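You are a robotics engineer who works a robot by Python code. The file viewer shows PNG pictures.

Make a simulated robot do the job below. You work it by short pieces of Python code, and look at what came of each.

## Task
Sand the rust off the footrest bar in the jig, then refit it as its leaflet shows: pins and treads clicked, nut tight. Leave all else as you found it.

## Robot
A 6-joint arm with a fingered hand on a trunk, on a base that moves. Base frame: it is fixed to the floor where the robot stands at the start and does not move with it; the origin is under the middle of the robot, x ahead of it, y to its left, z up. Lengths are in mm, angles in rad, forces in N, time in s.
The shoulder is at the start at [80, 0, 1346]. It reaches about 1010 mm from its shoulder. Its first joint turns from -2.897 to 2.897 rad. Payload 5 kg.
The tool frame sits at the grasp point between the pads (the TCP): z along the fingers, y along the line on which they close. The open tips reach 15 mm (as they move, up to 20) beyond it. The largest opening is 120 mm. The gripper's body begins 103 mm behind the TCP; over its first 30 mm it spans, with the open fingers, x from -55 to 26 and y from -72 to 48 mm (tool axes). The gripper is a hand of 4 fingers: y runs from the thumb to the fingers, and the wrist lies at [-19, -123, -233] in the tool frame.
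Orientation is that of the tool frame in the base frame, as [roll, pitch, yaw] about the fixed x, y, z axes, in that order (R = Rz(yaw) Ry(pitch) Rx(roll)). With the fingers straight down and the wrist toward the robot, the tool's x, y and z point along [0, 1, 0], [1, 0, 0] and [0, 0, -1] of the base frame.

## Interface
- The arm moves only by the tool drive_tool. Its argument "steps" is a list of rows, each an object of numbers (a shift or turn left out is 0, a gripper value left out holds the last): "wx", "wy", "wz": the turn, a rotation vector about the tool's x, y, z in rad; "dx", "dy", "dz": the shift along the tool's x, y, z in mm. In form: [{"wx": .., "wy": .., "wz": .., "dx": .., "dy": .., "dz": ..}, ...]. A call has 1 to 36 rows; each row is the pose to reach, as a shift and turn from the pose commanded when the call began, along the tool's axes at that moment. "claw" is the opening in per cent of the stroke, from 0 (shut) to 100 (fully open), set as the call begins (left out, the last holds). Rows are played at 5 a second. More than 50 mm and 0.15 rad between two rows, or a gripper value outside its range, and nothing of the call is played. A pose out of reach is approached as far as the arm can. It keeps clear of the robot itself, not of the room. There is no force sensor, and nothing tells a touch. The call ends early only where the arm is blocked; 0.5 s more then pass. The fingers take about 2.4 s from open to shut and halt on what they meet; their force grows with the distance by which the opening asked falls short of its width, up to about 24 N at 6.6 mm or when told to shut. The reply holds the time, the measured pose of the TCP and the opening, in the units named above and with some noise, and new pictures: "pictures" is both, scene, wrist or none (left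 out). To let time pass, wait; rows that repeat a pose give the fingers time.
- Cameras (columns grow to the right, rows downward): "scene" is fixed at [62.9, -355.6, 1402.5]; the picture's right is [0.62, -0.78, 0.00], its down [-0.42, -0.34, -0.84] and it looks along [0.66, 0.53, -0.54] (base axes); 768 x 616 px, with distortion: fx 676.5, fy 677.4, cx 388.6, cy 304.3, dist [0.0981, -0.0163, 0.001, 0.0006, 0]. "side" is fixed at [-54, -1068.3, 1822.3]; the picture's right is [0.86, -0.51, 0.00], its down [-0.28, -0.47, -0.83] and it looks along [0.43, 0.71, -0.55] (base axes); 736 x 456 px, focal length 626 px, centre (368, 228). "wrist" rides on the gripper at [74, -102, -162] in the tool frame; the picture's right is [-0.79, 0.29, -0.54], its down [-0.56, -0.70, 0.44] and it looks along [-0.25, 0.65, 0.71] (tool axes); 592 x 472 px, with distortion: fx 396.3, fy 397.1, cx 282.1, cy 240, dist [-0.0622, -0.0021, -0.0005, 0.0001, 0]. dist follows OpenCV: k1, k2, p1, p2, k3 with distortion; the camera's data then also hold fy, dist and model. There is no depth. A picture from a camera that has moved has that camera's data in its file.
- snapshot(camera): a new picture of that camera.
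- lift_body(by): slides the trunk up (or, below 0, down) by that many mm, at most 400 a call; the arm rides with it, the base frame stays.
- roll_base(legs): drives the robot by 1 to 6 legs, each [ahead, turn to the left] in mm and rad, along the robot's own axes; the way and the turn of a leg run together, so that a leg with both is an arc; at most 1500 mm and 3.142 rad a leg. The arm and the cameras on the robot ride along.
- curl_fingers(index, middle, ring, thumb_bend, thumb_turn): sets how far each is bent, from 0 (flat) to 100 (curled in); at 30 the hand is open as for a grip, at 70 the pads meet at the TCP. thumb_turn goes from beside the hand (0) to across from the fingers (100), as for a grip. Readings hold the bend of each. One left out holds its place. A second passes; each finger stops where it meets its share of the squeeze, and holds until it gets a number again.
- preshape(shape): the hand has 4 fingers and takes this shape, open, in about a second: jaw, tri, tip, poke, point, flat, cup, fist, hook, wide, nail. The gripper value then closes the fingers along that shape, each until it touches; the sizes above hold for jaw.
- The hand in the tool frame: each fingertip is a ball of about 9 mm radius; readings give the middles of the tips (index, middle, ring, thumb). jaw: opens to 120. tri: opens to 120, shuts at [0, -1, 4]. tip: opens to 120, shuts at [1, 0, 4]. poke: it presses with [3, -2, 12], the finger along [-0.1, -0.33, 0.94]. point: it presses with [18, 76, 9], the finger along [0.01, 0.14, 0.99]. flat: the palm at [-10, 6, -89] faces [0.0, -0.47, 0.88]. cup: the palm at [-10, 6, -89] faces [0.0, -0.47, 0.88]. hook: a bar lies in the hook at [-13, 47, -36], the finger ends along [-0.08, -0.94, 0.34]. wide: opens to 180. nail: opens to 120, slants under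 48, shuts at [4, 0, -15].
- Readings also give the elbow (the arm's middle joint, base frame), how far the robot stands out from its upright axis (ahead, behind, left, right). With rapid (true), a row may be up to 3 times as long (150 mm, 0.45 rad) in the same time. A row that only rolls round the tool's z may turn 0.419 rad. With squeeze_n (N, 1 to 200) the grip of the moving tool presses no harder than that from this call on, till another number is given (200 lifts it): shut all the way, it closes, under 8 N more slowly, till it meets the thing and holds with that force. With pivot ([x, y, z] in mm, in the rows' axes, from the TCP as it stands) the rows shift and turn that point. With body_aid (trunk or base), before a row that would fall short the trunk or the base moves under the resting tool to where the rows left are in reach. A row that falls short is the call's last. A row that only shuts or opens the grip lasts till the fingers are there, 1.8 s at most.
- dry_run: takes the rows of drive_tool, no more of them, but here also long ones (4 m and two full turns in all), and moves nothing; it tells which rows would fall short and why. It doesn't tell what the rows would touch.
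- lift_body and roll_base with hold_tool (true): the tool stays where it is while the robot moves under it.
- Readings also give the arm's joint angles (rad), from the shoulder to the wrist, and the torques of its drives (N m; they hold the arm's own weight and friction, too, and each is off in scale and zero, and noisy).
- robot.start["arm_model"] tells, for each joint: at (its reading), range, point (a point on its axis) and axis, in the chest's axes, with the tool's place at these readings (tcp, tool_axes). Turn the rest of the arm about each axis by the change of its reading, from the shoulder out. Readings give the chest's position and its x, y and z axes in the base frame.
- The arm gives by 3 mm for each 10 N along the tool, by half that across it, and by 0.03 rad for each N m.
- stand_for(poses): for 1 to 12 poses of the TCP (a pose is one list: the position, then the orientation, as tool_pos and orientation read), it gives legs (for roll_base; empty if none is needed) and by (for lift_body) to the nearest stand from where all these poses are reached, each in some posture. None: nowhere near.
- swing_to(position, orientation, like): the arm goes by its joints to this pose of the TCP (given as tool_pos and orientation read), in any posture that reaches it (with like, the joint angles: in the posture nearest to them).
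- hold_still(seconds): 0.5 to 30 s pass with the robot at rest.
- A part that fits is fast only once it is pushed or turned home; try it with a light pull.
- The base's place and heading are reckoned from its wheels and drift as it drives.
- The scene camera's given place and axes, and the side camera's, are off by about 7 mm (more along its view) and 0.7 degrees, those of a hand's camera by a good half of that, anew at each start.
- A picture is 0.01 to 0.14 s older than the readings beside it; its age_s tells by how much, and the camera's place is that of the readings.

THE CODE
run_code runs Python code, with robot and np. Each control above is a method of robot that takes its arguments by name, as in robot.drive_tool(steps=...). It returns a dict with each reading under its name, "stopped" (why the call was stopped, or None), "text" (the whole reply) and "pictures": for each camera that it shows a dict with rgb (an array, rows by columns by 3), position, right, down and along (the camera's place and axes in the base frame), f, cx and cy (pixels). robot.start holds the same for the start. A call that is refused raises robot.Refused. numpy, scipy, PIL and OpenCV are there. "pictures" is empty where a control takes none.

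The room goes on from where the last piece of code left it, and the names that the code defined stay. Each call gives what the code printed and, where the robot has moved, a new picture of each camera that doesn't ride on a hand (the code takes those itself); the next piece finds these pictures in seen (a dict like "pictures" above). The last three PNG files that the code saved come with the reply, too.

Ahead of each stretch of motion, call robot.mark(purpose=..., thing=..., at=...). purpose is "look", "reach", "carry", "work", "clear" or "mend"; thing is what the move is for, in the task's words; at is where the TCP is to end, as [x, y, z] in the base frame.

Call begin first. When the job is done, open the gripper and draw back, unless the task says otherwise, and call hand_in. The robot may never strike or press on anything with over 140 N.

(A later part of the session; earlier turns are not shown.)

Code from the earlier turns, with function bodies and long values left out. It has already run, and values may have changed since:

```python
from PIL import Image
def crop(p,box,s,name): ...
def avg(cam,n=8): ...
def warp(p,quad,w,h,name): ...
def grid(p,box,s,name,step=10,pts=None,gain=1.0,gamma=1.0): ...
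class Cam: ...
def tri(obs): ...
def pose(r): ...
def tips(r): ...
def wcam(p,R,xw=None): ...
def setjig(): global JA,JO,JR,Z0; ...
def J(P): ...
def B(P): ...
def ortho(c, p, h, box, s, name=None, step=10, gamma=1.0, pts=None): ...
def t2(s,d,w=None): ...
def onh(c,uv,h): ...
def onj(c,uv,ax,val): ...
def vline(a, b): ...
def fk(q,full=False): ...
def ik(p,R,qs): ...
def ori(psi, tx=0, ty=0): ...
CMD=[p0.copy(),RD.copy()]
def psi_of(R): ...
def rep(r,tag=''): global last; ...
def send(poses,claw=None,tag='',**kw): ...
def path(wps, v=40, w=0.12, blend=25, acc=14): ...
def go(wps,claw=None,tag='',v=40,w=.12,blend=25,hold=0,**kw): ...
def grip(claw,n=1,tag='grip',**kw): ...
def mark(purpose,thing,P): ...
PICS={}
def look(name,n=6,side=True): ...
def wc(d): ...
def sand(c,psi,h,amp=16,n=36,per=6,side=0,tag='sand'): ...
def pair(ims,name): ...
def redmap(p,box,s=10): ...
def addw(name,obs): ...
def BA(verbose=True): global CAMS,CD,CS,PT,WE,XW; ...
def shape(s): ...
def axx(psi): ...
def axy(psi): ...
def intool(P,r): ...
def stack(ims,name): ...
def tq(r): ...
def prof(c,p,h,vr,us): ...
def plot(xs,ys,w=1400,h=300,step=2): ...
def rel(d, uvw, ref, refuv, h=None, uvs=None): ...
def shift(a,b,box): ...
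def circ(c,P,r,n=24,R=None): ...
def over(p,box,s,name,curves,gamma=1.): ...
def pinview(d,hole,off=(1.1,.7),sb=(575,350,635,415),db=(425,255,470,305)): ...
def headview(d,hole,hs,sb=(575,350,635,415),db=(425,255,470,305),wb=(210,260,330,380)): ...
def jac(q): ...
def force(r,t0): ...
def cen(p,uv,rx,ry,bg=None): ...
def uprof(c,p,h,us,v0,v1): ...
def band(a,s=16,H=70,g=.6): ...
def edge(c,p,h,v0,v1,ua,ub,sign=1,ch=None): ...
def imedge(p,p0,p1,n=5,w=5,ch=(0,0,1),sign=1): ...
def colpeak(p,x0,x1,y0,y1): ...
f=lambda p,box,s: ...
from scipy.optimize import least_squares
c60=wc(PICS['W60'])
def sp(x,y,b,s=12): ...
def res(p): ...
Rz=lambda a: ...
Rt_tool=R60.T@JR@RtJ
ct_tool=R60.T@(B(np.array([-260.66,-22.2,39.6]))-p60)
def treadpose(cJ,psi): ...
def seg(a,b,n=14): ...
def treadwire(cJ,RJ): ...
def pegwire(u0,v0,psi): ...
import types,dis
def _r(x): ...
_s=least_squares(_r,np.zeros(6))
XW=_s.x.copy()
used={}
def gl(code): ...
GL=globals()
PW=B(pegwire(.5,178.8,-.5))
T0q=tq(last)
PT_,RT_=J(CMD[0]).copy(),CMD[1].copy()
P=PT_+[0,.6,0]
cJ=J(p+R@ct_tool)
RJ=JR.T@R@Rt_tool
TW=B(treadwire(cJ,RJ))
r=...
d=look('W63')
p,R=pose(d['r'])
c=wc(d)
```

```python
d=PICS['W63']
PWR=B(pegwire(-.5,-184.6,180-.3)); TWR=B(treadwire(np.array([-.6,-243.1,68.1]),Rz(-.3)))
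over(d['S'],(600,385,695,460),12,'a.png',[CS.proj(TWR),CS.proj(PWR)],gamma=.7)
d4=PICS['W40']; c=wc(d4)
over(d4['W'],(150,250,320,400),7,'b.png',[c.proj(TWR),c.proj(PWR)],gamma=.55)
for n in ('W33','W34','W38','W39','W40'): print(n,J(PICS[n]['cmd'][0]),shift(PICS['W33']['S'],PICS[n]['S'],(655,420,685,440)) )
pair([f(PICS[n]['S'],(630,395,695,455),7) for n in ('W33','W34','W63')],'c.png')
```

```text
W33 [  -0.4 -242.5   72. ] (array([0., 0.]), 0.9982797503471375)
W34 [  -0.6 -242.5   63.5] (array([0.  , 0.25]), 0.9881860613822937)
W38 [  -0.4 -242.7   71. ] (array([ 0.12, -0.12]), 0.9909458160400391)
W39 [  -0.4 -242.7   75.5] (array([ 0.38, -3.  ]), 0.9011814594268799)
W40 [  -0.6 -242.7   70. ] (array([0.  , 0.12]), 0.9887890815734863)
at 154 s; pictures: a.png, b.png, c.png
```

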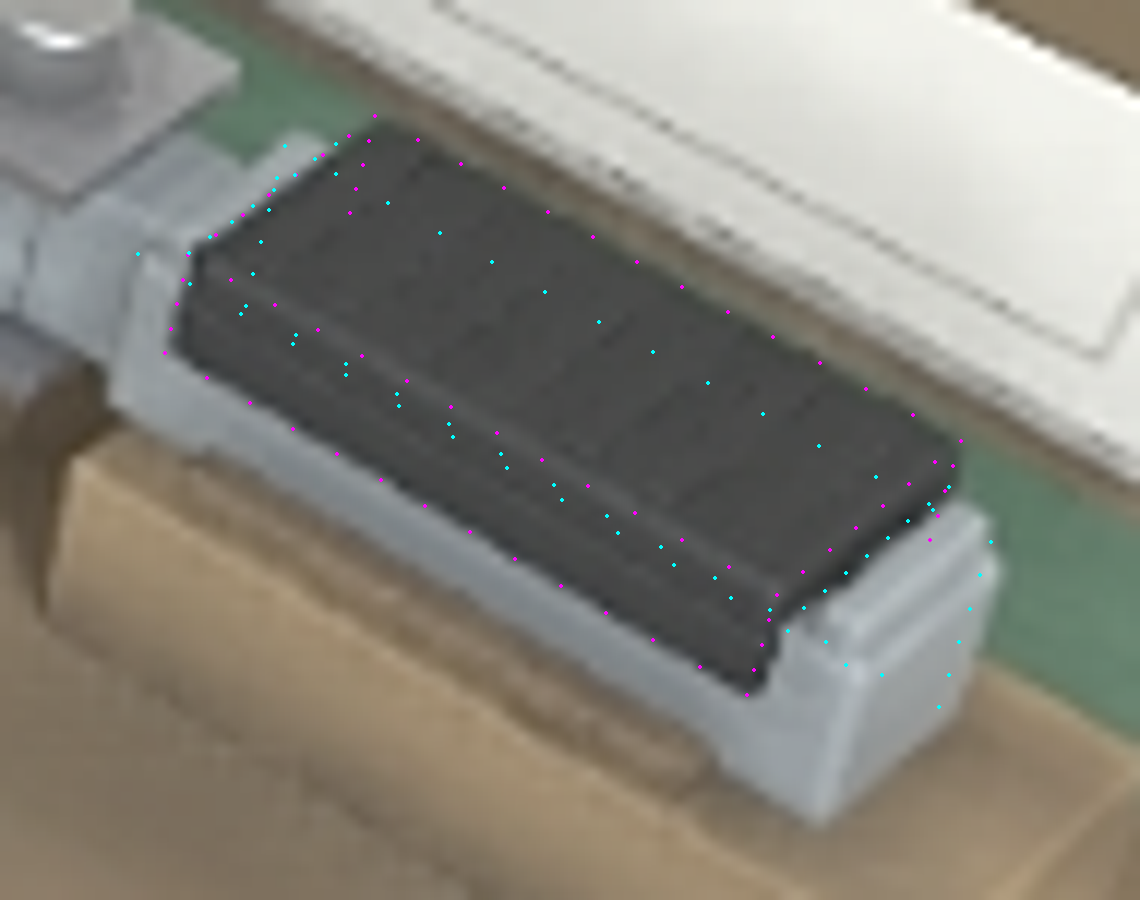

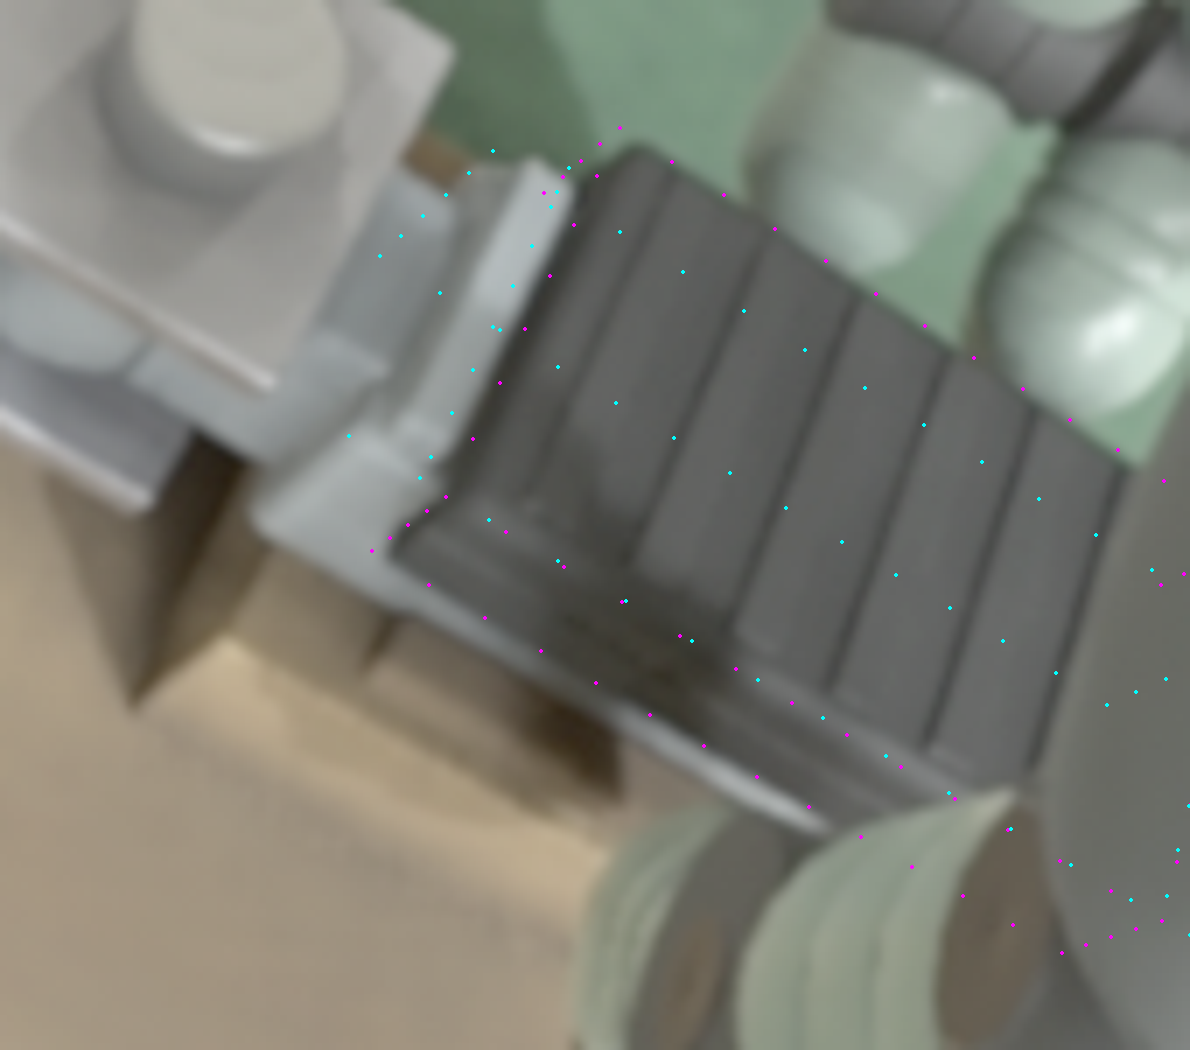

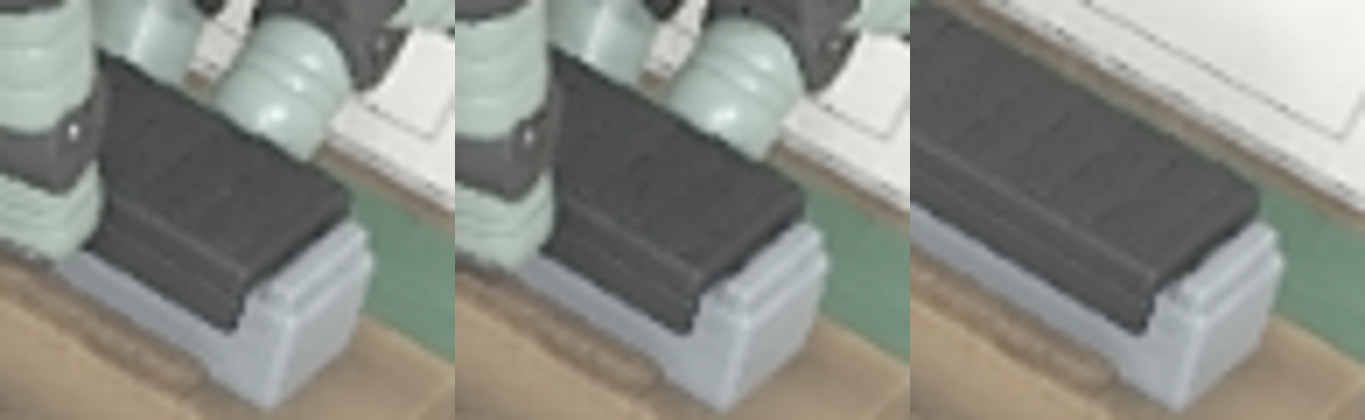

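```python
r=go([([P[0],P[1],70],RT_,8),([P[0],P[1],75],RT_,3)],tag='tread1 pull',blend=1)
print(force(r,T0q))
d=look('W64')
pair([f(PICS[n]['S'],(350,240,410,295),11) for n in ('W63','W64')],'a.png')
pair([f(PICS[n]['W'],(150,255,270,385),5) for n in ('W63','W64')],'b.png')
```

```text
tread1 pull t 155.4 J [  4.86 229.97  73.11] psi 1.8 err [-0.23 -1.04 -1.89] rot(mrad) [1.9 2.9 1.8] w 25.1 stop None
[-1.4 -0.6  4. ]
at 155 s; pictures: scene, side, a.png, b.png
```

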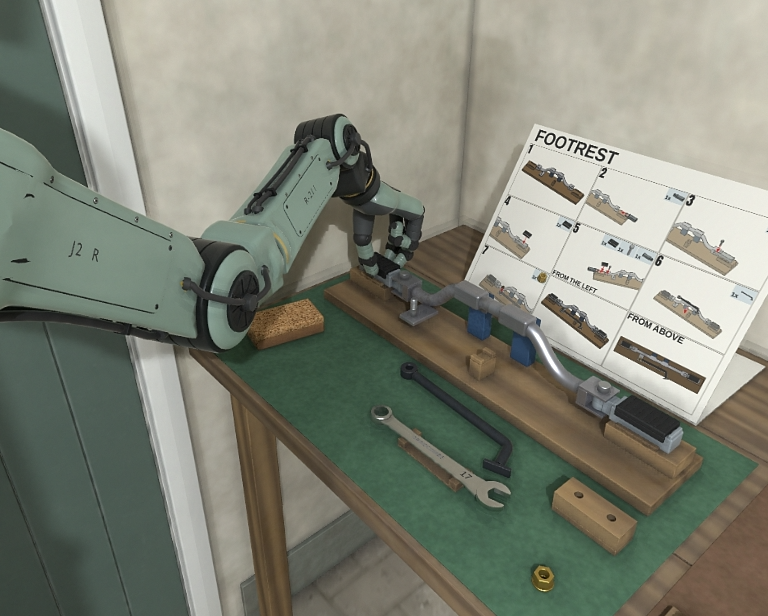

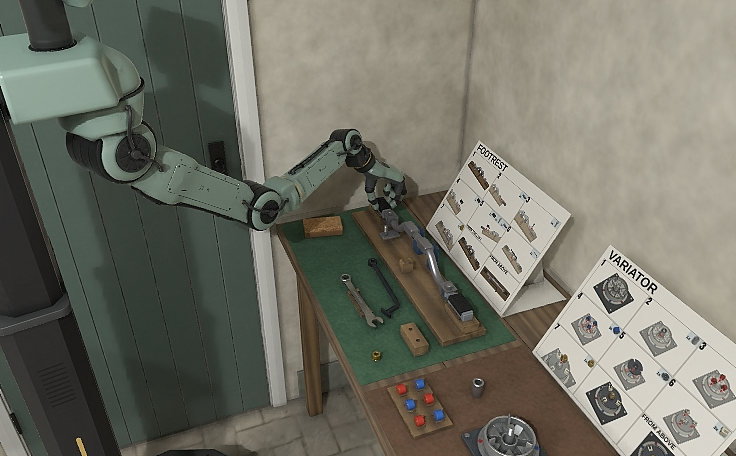

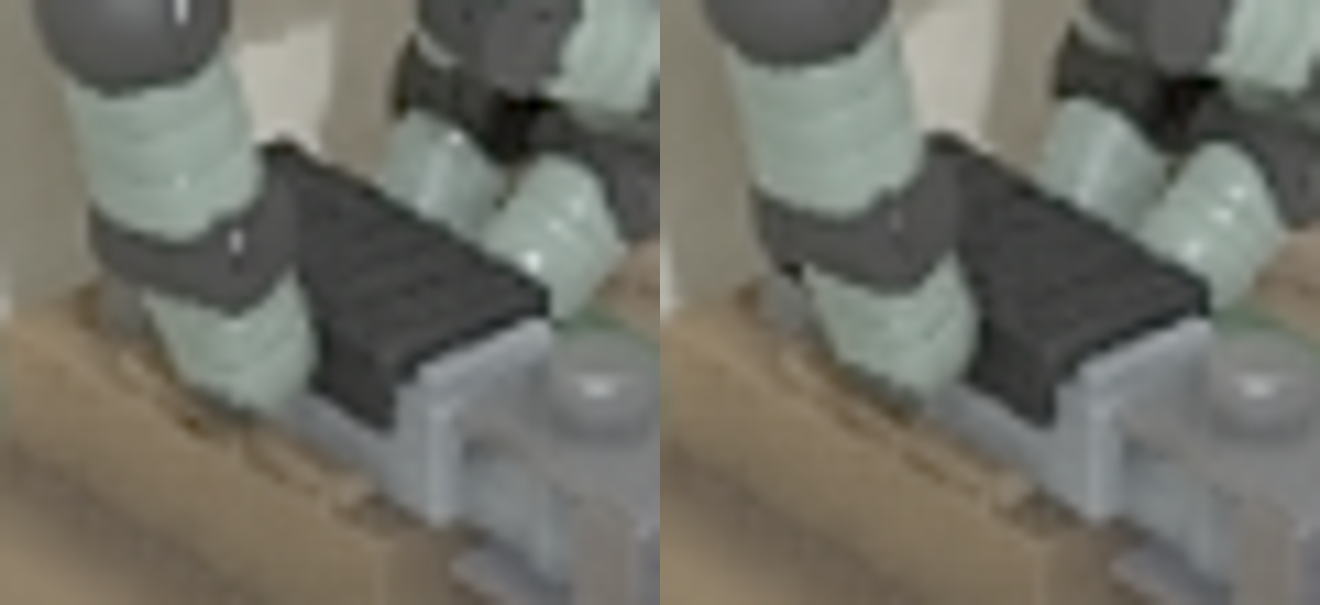

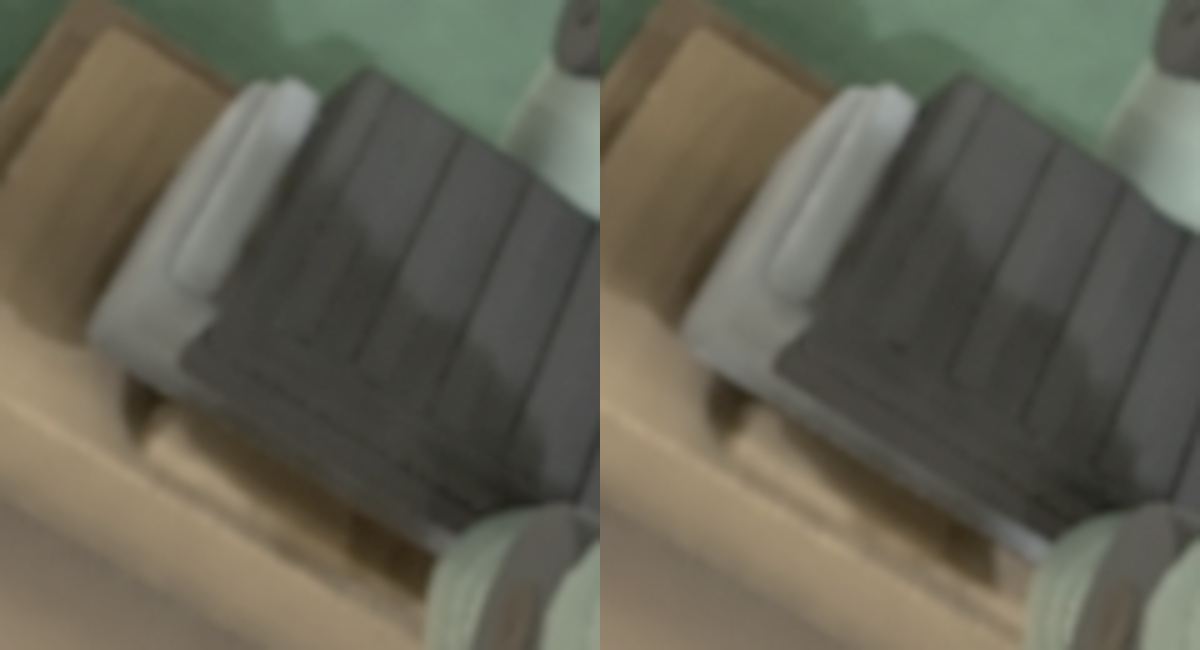

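```python
def fr(n,box,s=5): 
    grid(PICS[n]['W'],box,s,'t.png',20,gamma=.55); return Image.open('t.png').copy()
print([(n,PICS[n]['r']['gripper_width']) for n in list(PICS)[:11]])
pair([fr('W58',(230,150,370,420),4),fr('W43',(230,150,370,420),4)],'a.png')
d=PICS['W64']
grid(d['S'],(390,270,560,490),5,'b.png',10,gamma=.7)
grid(d['D'],(360,215,450,320),10,'c.png',10,gamma=.7)
```

```text
[('W1', 87.4), ('W2', 54.6), ('W3', 52.0), ('W4', 52.0), ('W5', 52.6), ('W6', 52.5), ('W7', 51.3), ('W8', 78.0), ('W9', 46.2), ('W10', 22.4), ('W11', 22.1)]
at 155 s; pictures: a.png, b.png, c.png
```

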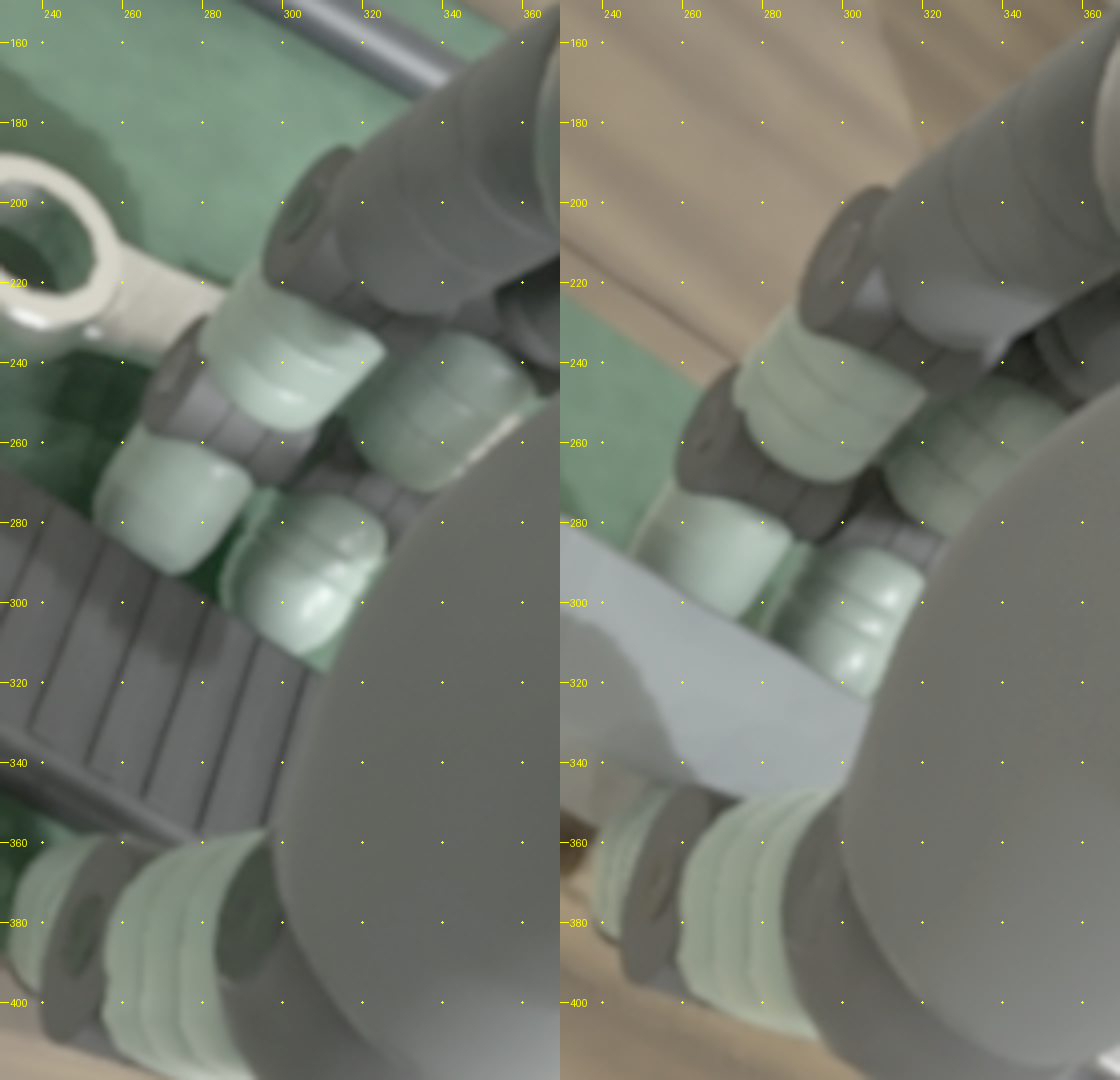

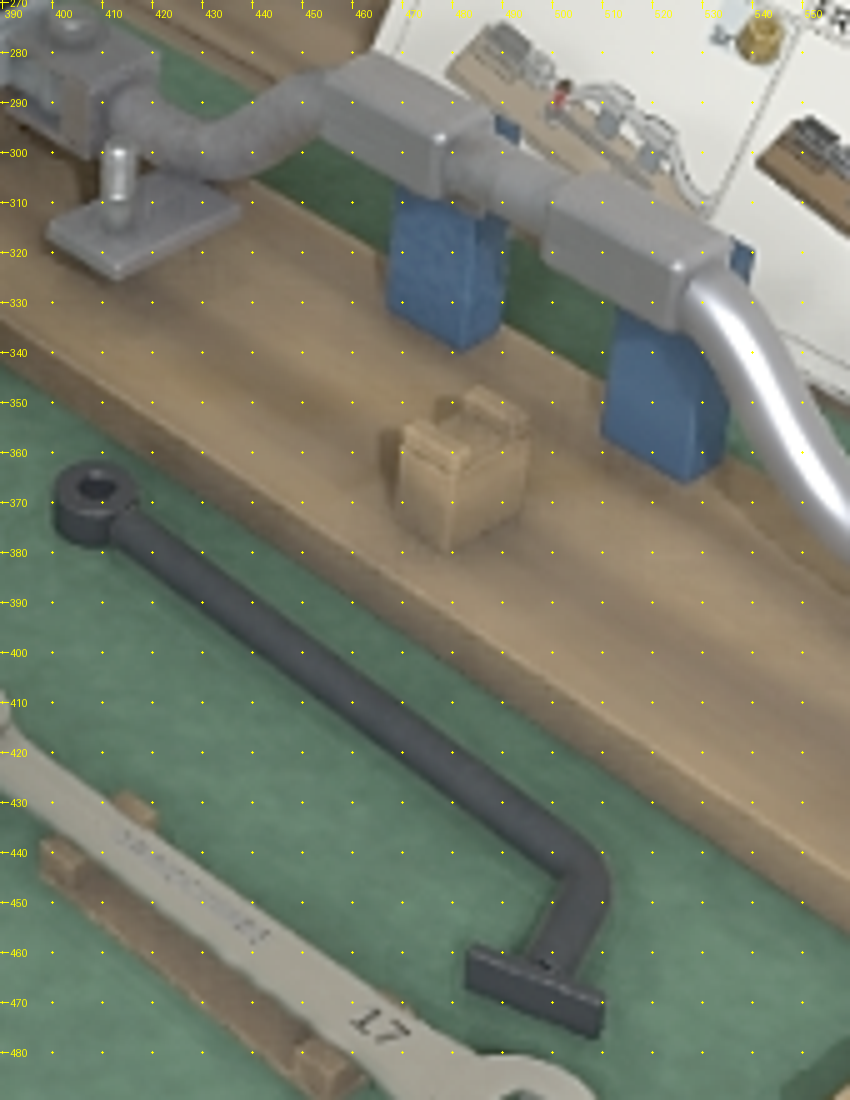

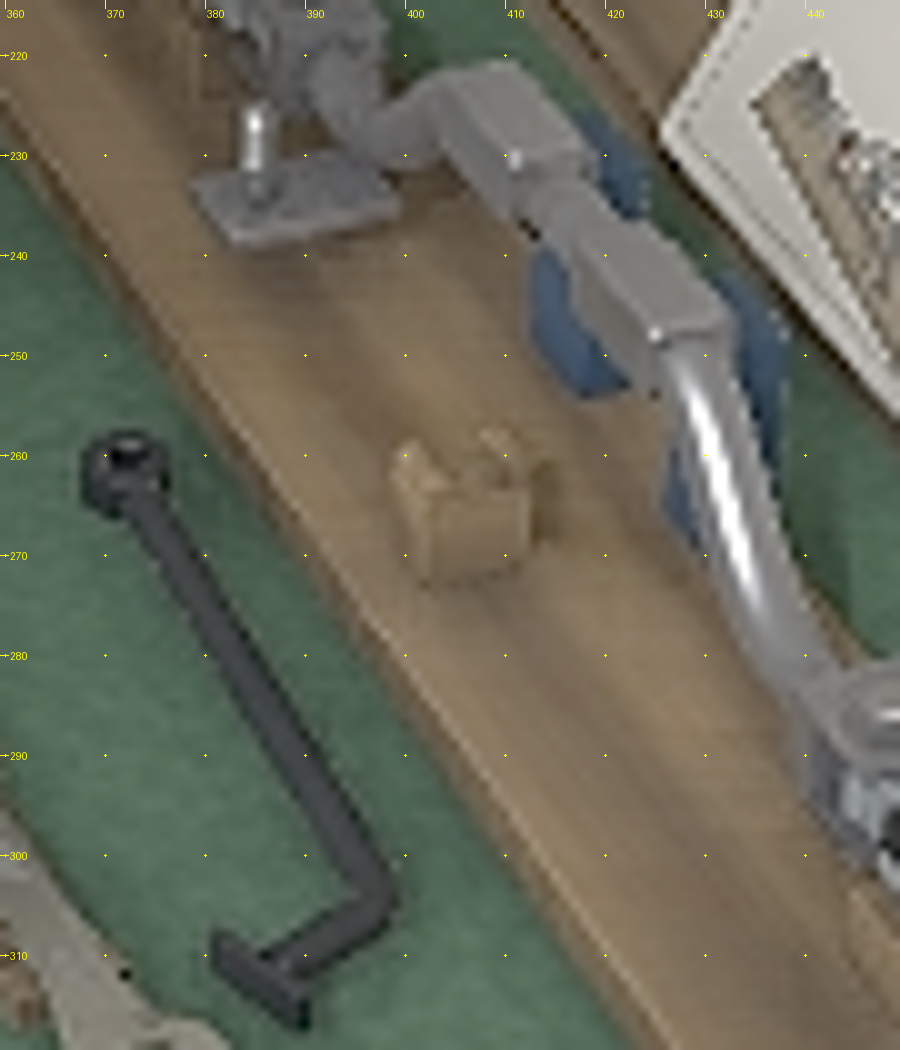

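```python
cw0=wcam(np.zeros(3),np.eye(3),XW)
def toolpt(uv,x):
    s_=least_squares(lambda q:cw0.proj(np.array([x,q[0],q[1]]))-np.array(uv),[20,-10]); return np.round(s_.x,1)
for n,pts in (('W58',dict(PIP=(306,202),DIP=(271.5,243),tIP=(251,383.5))),('W43',dict(PIP=(301,212),DIP=(265.5,255),tIP=(254.5,369)))):
    print(n,PICS[n]['r']['fingertips'])
    for x in (20,22): print('  ',x,toolpt(pts['PIP'],x+1),toolpt(pts['DIP'],x),toolpt(pts['tIP'],x-10))
T=lambda a,b:np.round(J(tri([(CS,a),(CD,b)])),1)
print('pad L corner',T((477.7,297.5),(411,230.4)),'pad R corner',T((525.5,323),(425.1,247.9)))
print('blue L foot',onh(CS,(481.5,339.3),17.5),onh(CS,(467,329.5),17.5),'blue R',onh(CS,(526.5,366),17.5),onh(CS,(510,356.5),17.5))
print('cradle base',onh(CS,(479.5,380),17.5),onh(CS,(494,371),17.5),onh(CS,(469,372.5),17.5))
print('eye',onh(CS,(409,367.3),13.5),'bend',onh(CS,(506,446),6.8),'rod',onh(CS,(440,413.3-21),6.8),onh(CS,(480,423.5),6.8),'foot',onh(CS,(483,466.5),.2),onh(CS,(509,477.5),.2))
d=PICS['W64']
ortho(CS,d['S'],6.8,(-180,-60,-180,80),4.5,'a.png',20,gamma=.6)
for n in ('W57','W60','W58','W28','W31','W41','W9','W8','W1'):
    print(n,np.round(wc(PICS[n]).proj(PT['eye'])),np.round(wc(PICS[n]).proj(PT['stud'])))
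```

```text
W58 [[11.1, 27.2, 4.8], [-11.8, 28.3, 4.7], [-32.7, -8.7, -64.6], [0.6, -28.6, 3.6]]
   20 [ 52.9 -31.6] [42.4 -1.1] [-40.3 -16.5]
   22 [ 47.  -36.7] [37.  -7.3] [-42.3 -21.2]
W43 [[12.1, 17.3, 4.9], [-10.3, 18.1, 5.0], [-31.8, -5.7, -78.0], [0.1, -21.7, 3.3]]
   20 [ 46.2 -29.9] [34.2  0.5] [-33.4 -14.9]
   22 [ 40.6 -35.1] [29.1 -5.7] [-35.5 -19.7]
pad L corner [ -8.3  18.6 108.1] pad R corner [ -7.9 -65.2 107.3]
blue L foot [21.02 27.54 17.5 ] [23.54 59.31 17.5 ] blue R [ 20.56 -57.42  17.5 ] [ 20.18 -27.86  17.5 ]
cradle base [-53.52 -35.34  17.5 ] [-23.11 -35.14  17.5 ] [-52.26 -14.66  17.5 ]
eye [-104.35   52.33   13.5 ] bend [-114.71 -134.82    6.8 ] rod [-103.94   -9.65    6.8 ] [-108.86  -86.88    6.8 ] foot [-156.82 -135.17    0.2 ] [-146.55 -166.78    0.2 ]
W57 [174.  99.] [146. -68.]
W60 [174.  99.] [147. -67.]
W58 [186.  72.] [ 159. -108.]
W28 [123.  14.] [ 134. -128.]
W31 [123.  16.] [ 133. -124.]
W41 [384. 356.] [404. 215.]
W9 [388. 299.] [416. 173.]
W8 [381. 800.] [594. 689.]
W1 [279. 773.] [449. 671.]
at 155 s; pictures: a.png
```

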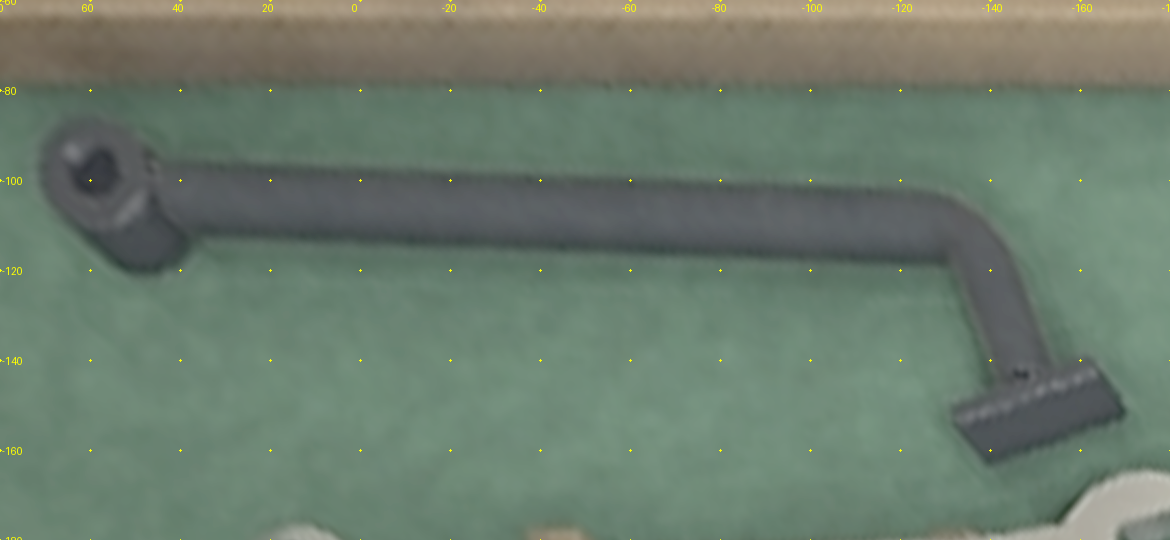

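```python
pair([fr('W8',(230,130,370,420),4),fr('W9',(230,130,370,420),4)],'a.png')
pair([fr('W1',(230,130,370,420),4),fr('W52',(230,130,370,420),4)],'b.png')
for n in ('W8','W9','W1','W52'): print(n,PICS[n]['r']['fingertips'],PICS[n]['r']['shape'])
d=PICS['W64']
pair([f(PICS['W57']['S'],(355,370,430,460),8),f(PICS['W49']['S'],(360,200,450,280),8)],'c.png')
```

```text
W8 [[6.8, 45.9, 5.3], [-14.4, 45.5, 4.8], [-35.8, 47.8, 0.1], [-0.6, -48.8, 3.7]] jaw
W9 [[10.9, 31.5, 5.0], [-10.5, 31.1, 3.9], [-32.7, -7.6, -64.4], [-0.2, -33.4, 3.8]] tri
W1 [[8.2, 54.4, 5.3], [-13.4, 54.3, 5.1], [-36.0, 54.7, -0.1], [-0.8, -54.5, 2.9]] jaw
W52 [[10.9, 10.3, 5.0], [-12.4, 9.4, 3.5], [-33.1, -5.2, -77.2], [0.1, -12.8, 3.0]] tri
at 155 s; pictures: t.png, b.png, c.png
```

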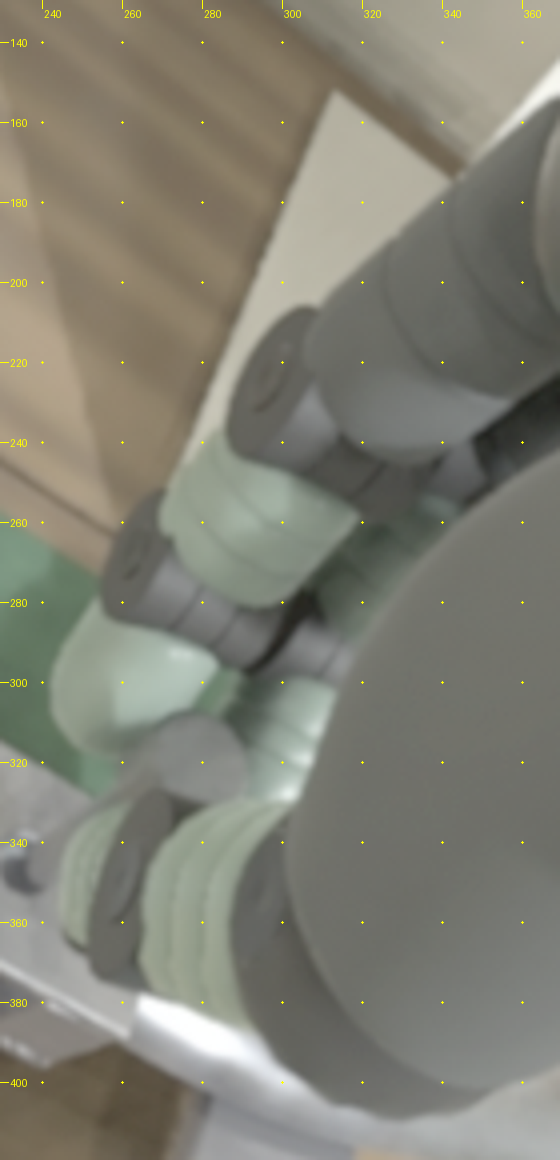

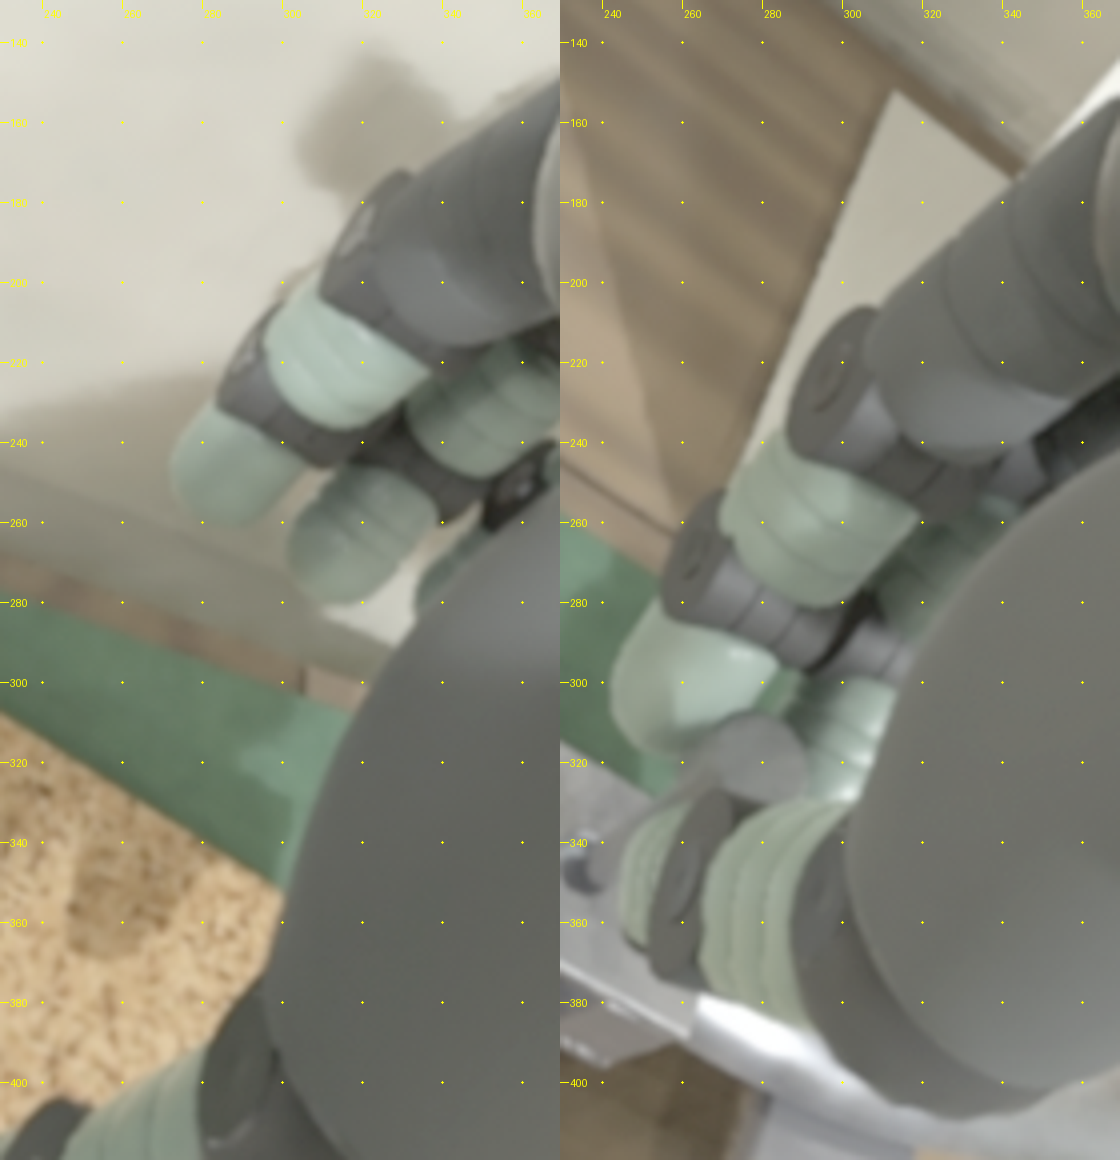

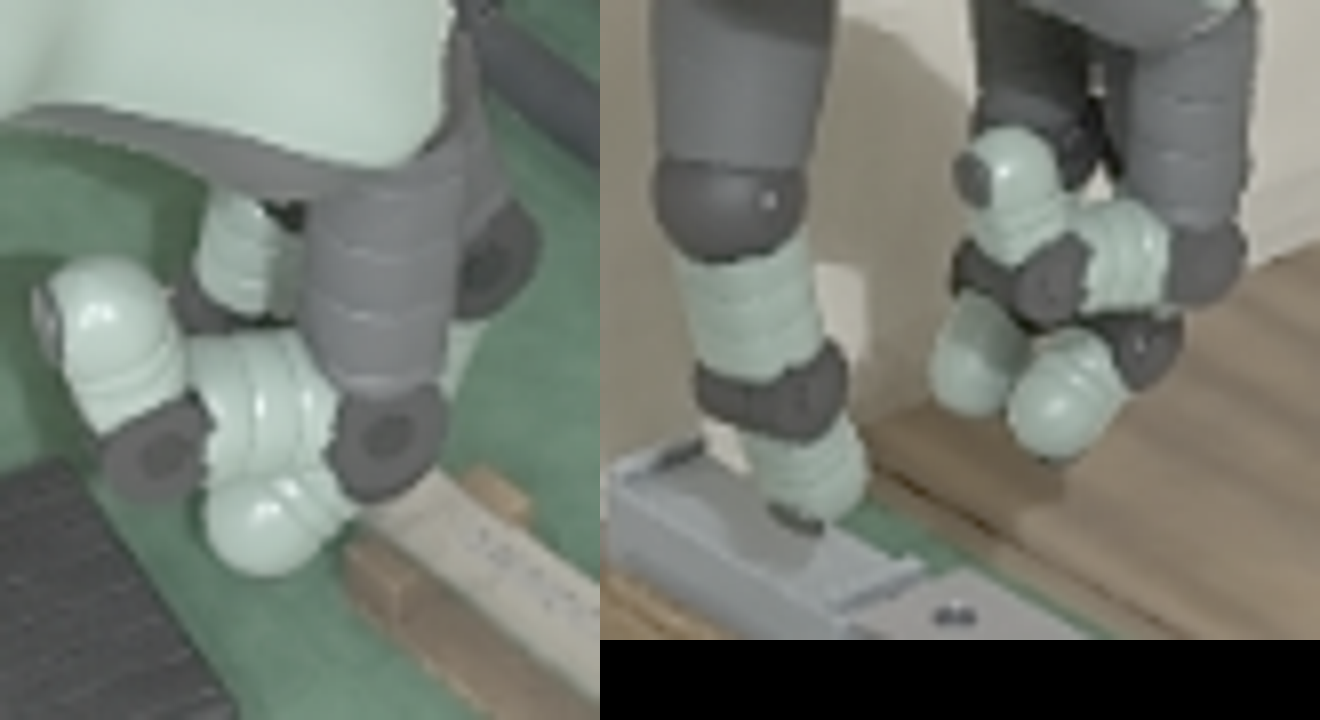

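```python
print('W1',[ (x,toolpt((319,187),x+1),toolpt((292,218),x)) for x in (16,17,18,19)])
print('W52',[ (x,toolpt((296,224),x+1),toolpt((263,268),x),toolpt((260,348),x-10)) for x in (20,21,22)])
def toolS(n,uv,x,cam=None):
    p,R=pose(PICS[n]['r']); cam=cam or CS
    s_=least_squares(lambda q:cam.proj(p+R@np.array([x,q[0],q[1]]))-np.array(uv),[20,-10]); return np.round(s_.x,1)
print('W49 middle DIP',[toolS('W49',(427.1,242.6),x) for x in (-20,-21,-22)], PICS['W49']['r']['fingertips'])
print('W49 middle nail',[toolS('W49',(360+450/8-.5,200+458/8-.5),x) for x in (-11,)],'thumb nail',[toolS('W49',(360+220/8-.5,200+530/8-.5),x) for x in (-5,0)])
print('W49 thumb IP',[toolS('W49',(360+225/8-.5,200+385/8-.5),x) for x in (-10,-11)],'thumb MP',toolS('W49',(360+172/8-.5,200+205/8-.5),-13))
print('W57 middle PIP',[toolS('W57',(355+497/8-.5,370+263/8-.5),x) for x in (-21,-22,-23)])
print('W43 middle DIP',[toolS('W43',(393.7,249),x) for x in (-20,-21)])
```

```text
W1 [(16, array([ 69.1, -32. ]), array([62.8, -6.6])), (17, array([ 66.1, -34.4]), array([59.9, -9.4])), (18, array([ 63. , -36.7]), array([ 57.1, -12.2])), (19, array([ 60. , -39.1]), array([ 54.2, -14.9]))]
W52 [(20, array([ 37.6, -29.2]), array([22.1, -4.1]), array([-22.7, -12.8])), (21, array([ 34.9, -31.8]), array([19.8, -7.1]), array([-23.9, -15.3])), (22, array([ 32.3, -34.4]), array([ 17.5, -10.1]), array([-25.1, -17.7]))]
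W49 middle DIP [array([40.6, -7. ]), array([39.6, -7.7]), array([38.5, -8.5])] [[12.1, 26.3, 5.5], [-11.2, 26.2, 4.5], [-33.3, -9.5, -65.6], [0.2, -27.4, 2.3]]
W49 middle nail [array([25.8, 16.6])] thumb nail [array([-29.1,  15.2]), array([-24.7,  19. ])]
W49 thumb IP [array([-32.6, -19.4]), array([-33.5, -20.1])] thumb MP [-48.4 -62.8]
W57 middle PIP [array([ 59.9, -38.4]), array([ 59.3, -39.4]), array([ 58.7, -40.4])]
W43 middle DIP [array([34.3, -3.9]), array([33.4, -4.6])]
at 155 s; pictures: none, as the robot has not moved
```

```python
mark('clear','left tread',[P[0],P[1],100])
r=go([([P[0],P[1],69.5],RT_,4)],tag='tread1 back')
r=grip(38,1)
psS=-2.4; E0=np.array([-104.3,52.6])
Gs=E0-100*axx(psS); print(Gs)
Hs=Gs-20*axy(psS)
mark('reach','side stand',[Hs[0],Hs[1],17])
r=go([([P[0],P[1],104],RT_,18),([-105,160,108],ori(-1),40),([Hs[0],Hs[1],75],ori(psS),40),([Hs[0],Hs[1],42],ori(psS),14)],claw=45,tag='to stand',blend=18)
print(r['fingertips'])
d=look('W65'); c=wc(d)
ortho(c,d['W'],6.5,(-170,-50,-110,80),6,'a.png',10,gamma=.6)
Image.fromarray(d['W']['rgb'].astype(np.uint8)).resize((1184,944),Image.BICUBIC).save('b.png')
over(d['S'],(350,235,415,295),17,'c.png',[CS.proj(TW),CS.proj(PW)],gamma=.7)
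```

```text
tread1 back t 155.9 J [  5.49 230.99  71.61] psi 1.8 err [ 0.41 -0.02  2.11] rot(mrad) [-3.1  3.9  1.9] w 25.1 stop None
grip t 157.6 J [  5.   229.69  69.91] psi 1.7 err [-0.08 -1.32  0.41] rot(mrad) [0.9 2.9 2.8] w 46.3 stop None
 tips [[11.5, 32.1, 4.7], [-11.2, 31.9, 4.8], [-33.0, -8.4, -65.3], [0.5, -33.0, 2.8]] bend [55.0, 55.0, 95.0, 54.0, 100.0]
[-108.49  -47.31]
to stand t 160.9 J [-128.87  -47.57   40.01] psi -2.5 err [-0.4  -1.09 -1.99] rot(mrad) [ 0.6 -2.   2.1] w 52.6 stop None
[[10.4, 35.9, 4.9], [-10.8, 35.6, 5.6], [-32.6, -8.1, -64.8], [-0.2, -36.9, 2.9]]
at 161 s; pictures: scene, side, a.png, b.png, c.png
```

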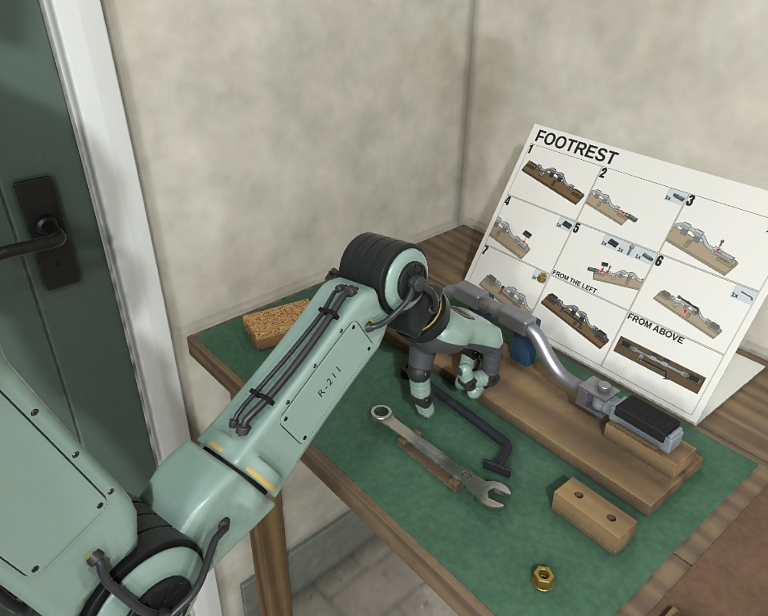

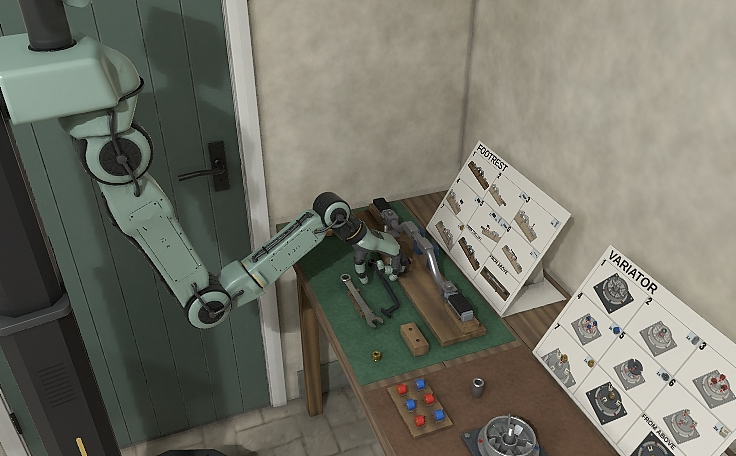

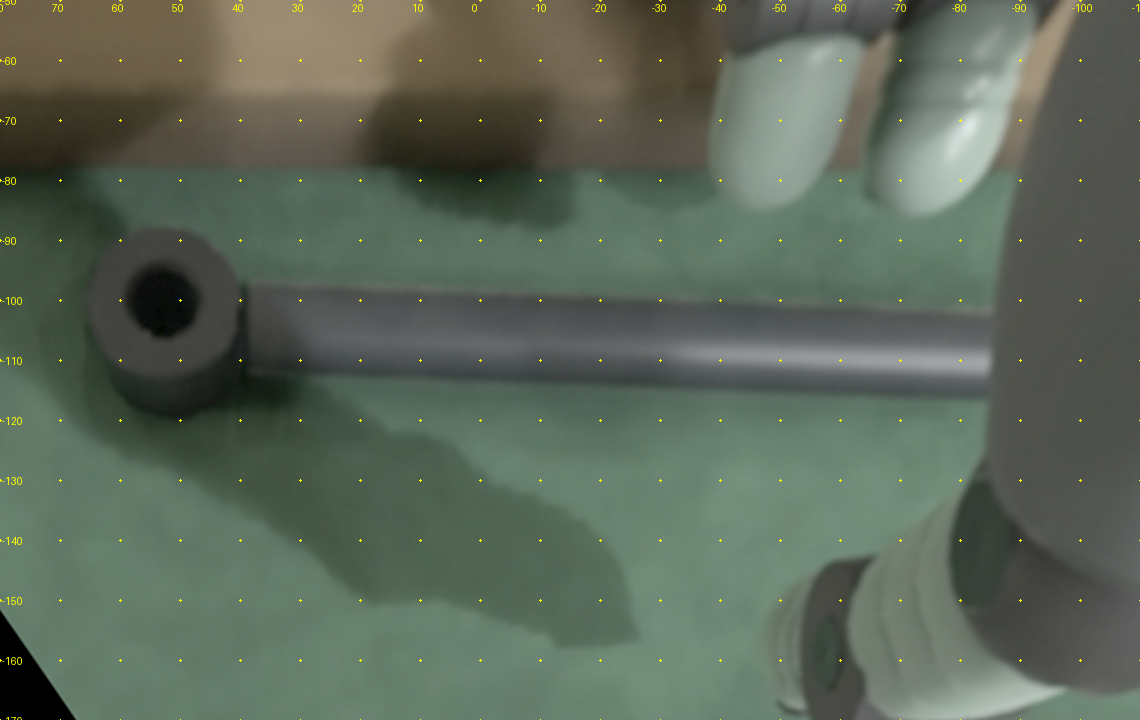

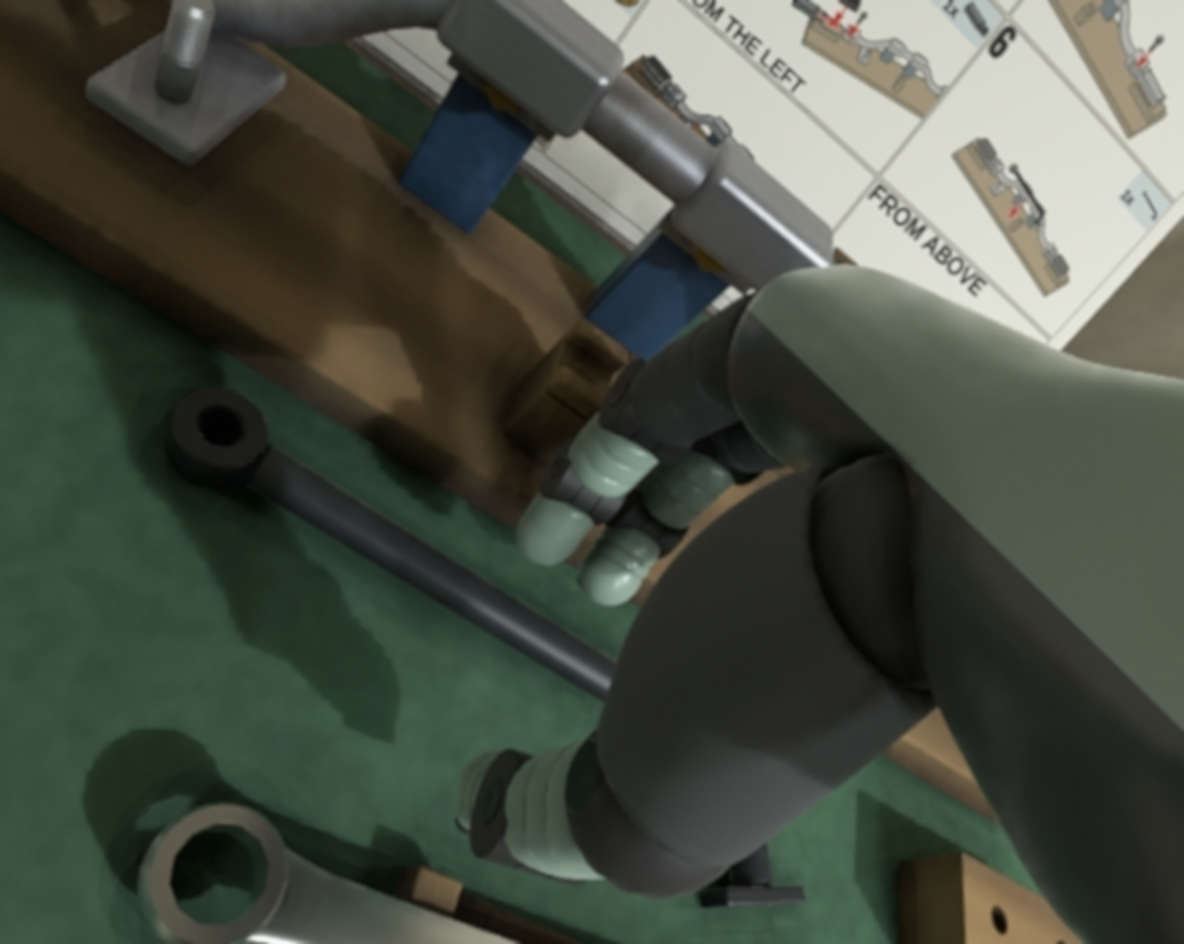

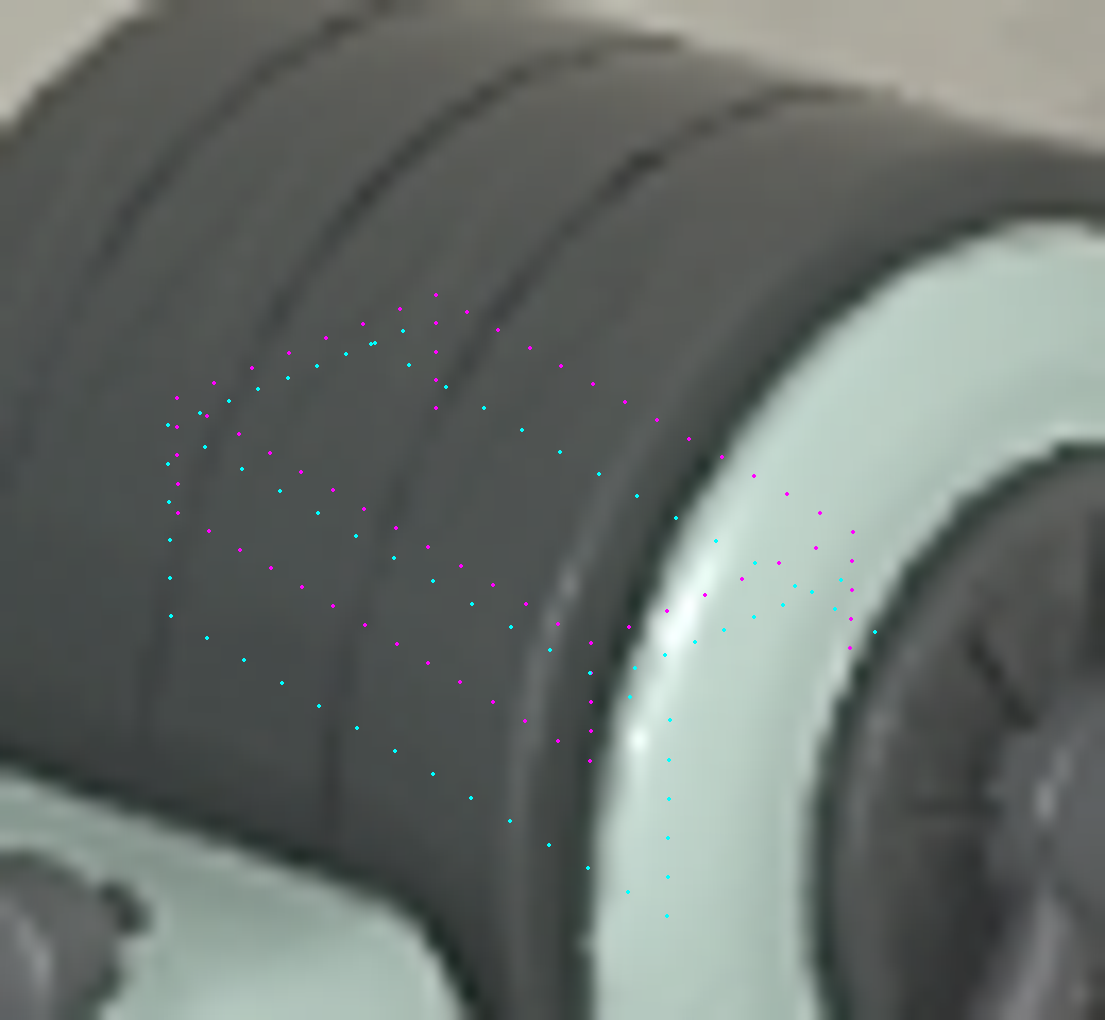

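```python
T0q=tq(last)
Hs2=Hs+[.9,0]
r=go([([Hs2[0],Hs2[1],30],ori(psS),8),([Hs2[0],Hs2[1],17.0],ori(psS),5)],tag='stand down',blend=1)
print(force(r,T0q),r['fingertips'])
d=look('W66'); c=wc(d)
ortho(c,d['W'],6.5,(-170,-50,-110,80),6,'a.png',10,gamma=.6)
pair([f(d['S'],(405,345,510,445),7),f(d['D'],(350,250,420,310),10)],'b.png')
```

```text
stand down t 162.3 J [-127.24  -46.99   21.91] psi -2.5 err [ 0.33 -0.51  4.91] rot(mrad) [-15.6  -2.    1.1] w 52.9 stop None
[ 0.3 -0.  -9.4] [[10.4, 35.9, 4.9], [-11.1, 35.8, 4.3], [-32.6, -8.1, -64.8], [-0.2, -36.9, 2.9]]
at 162 s; pictures: scene, side, a.png, b.png
```

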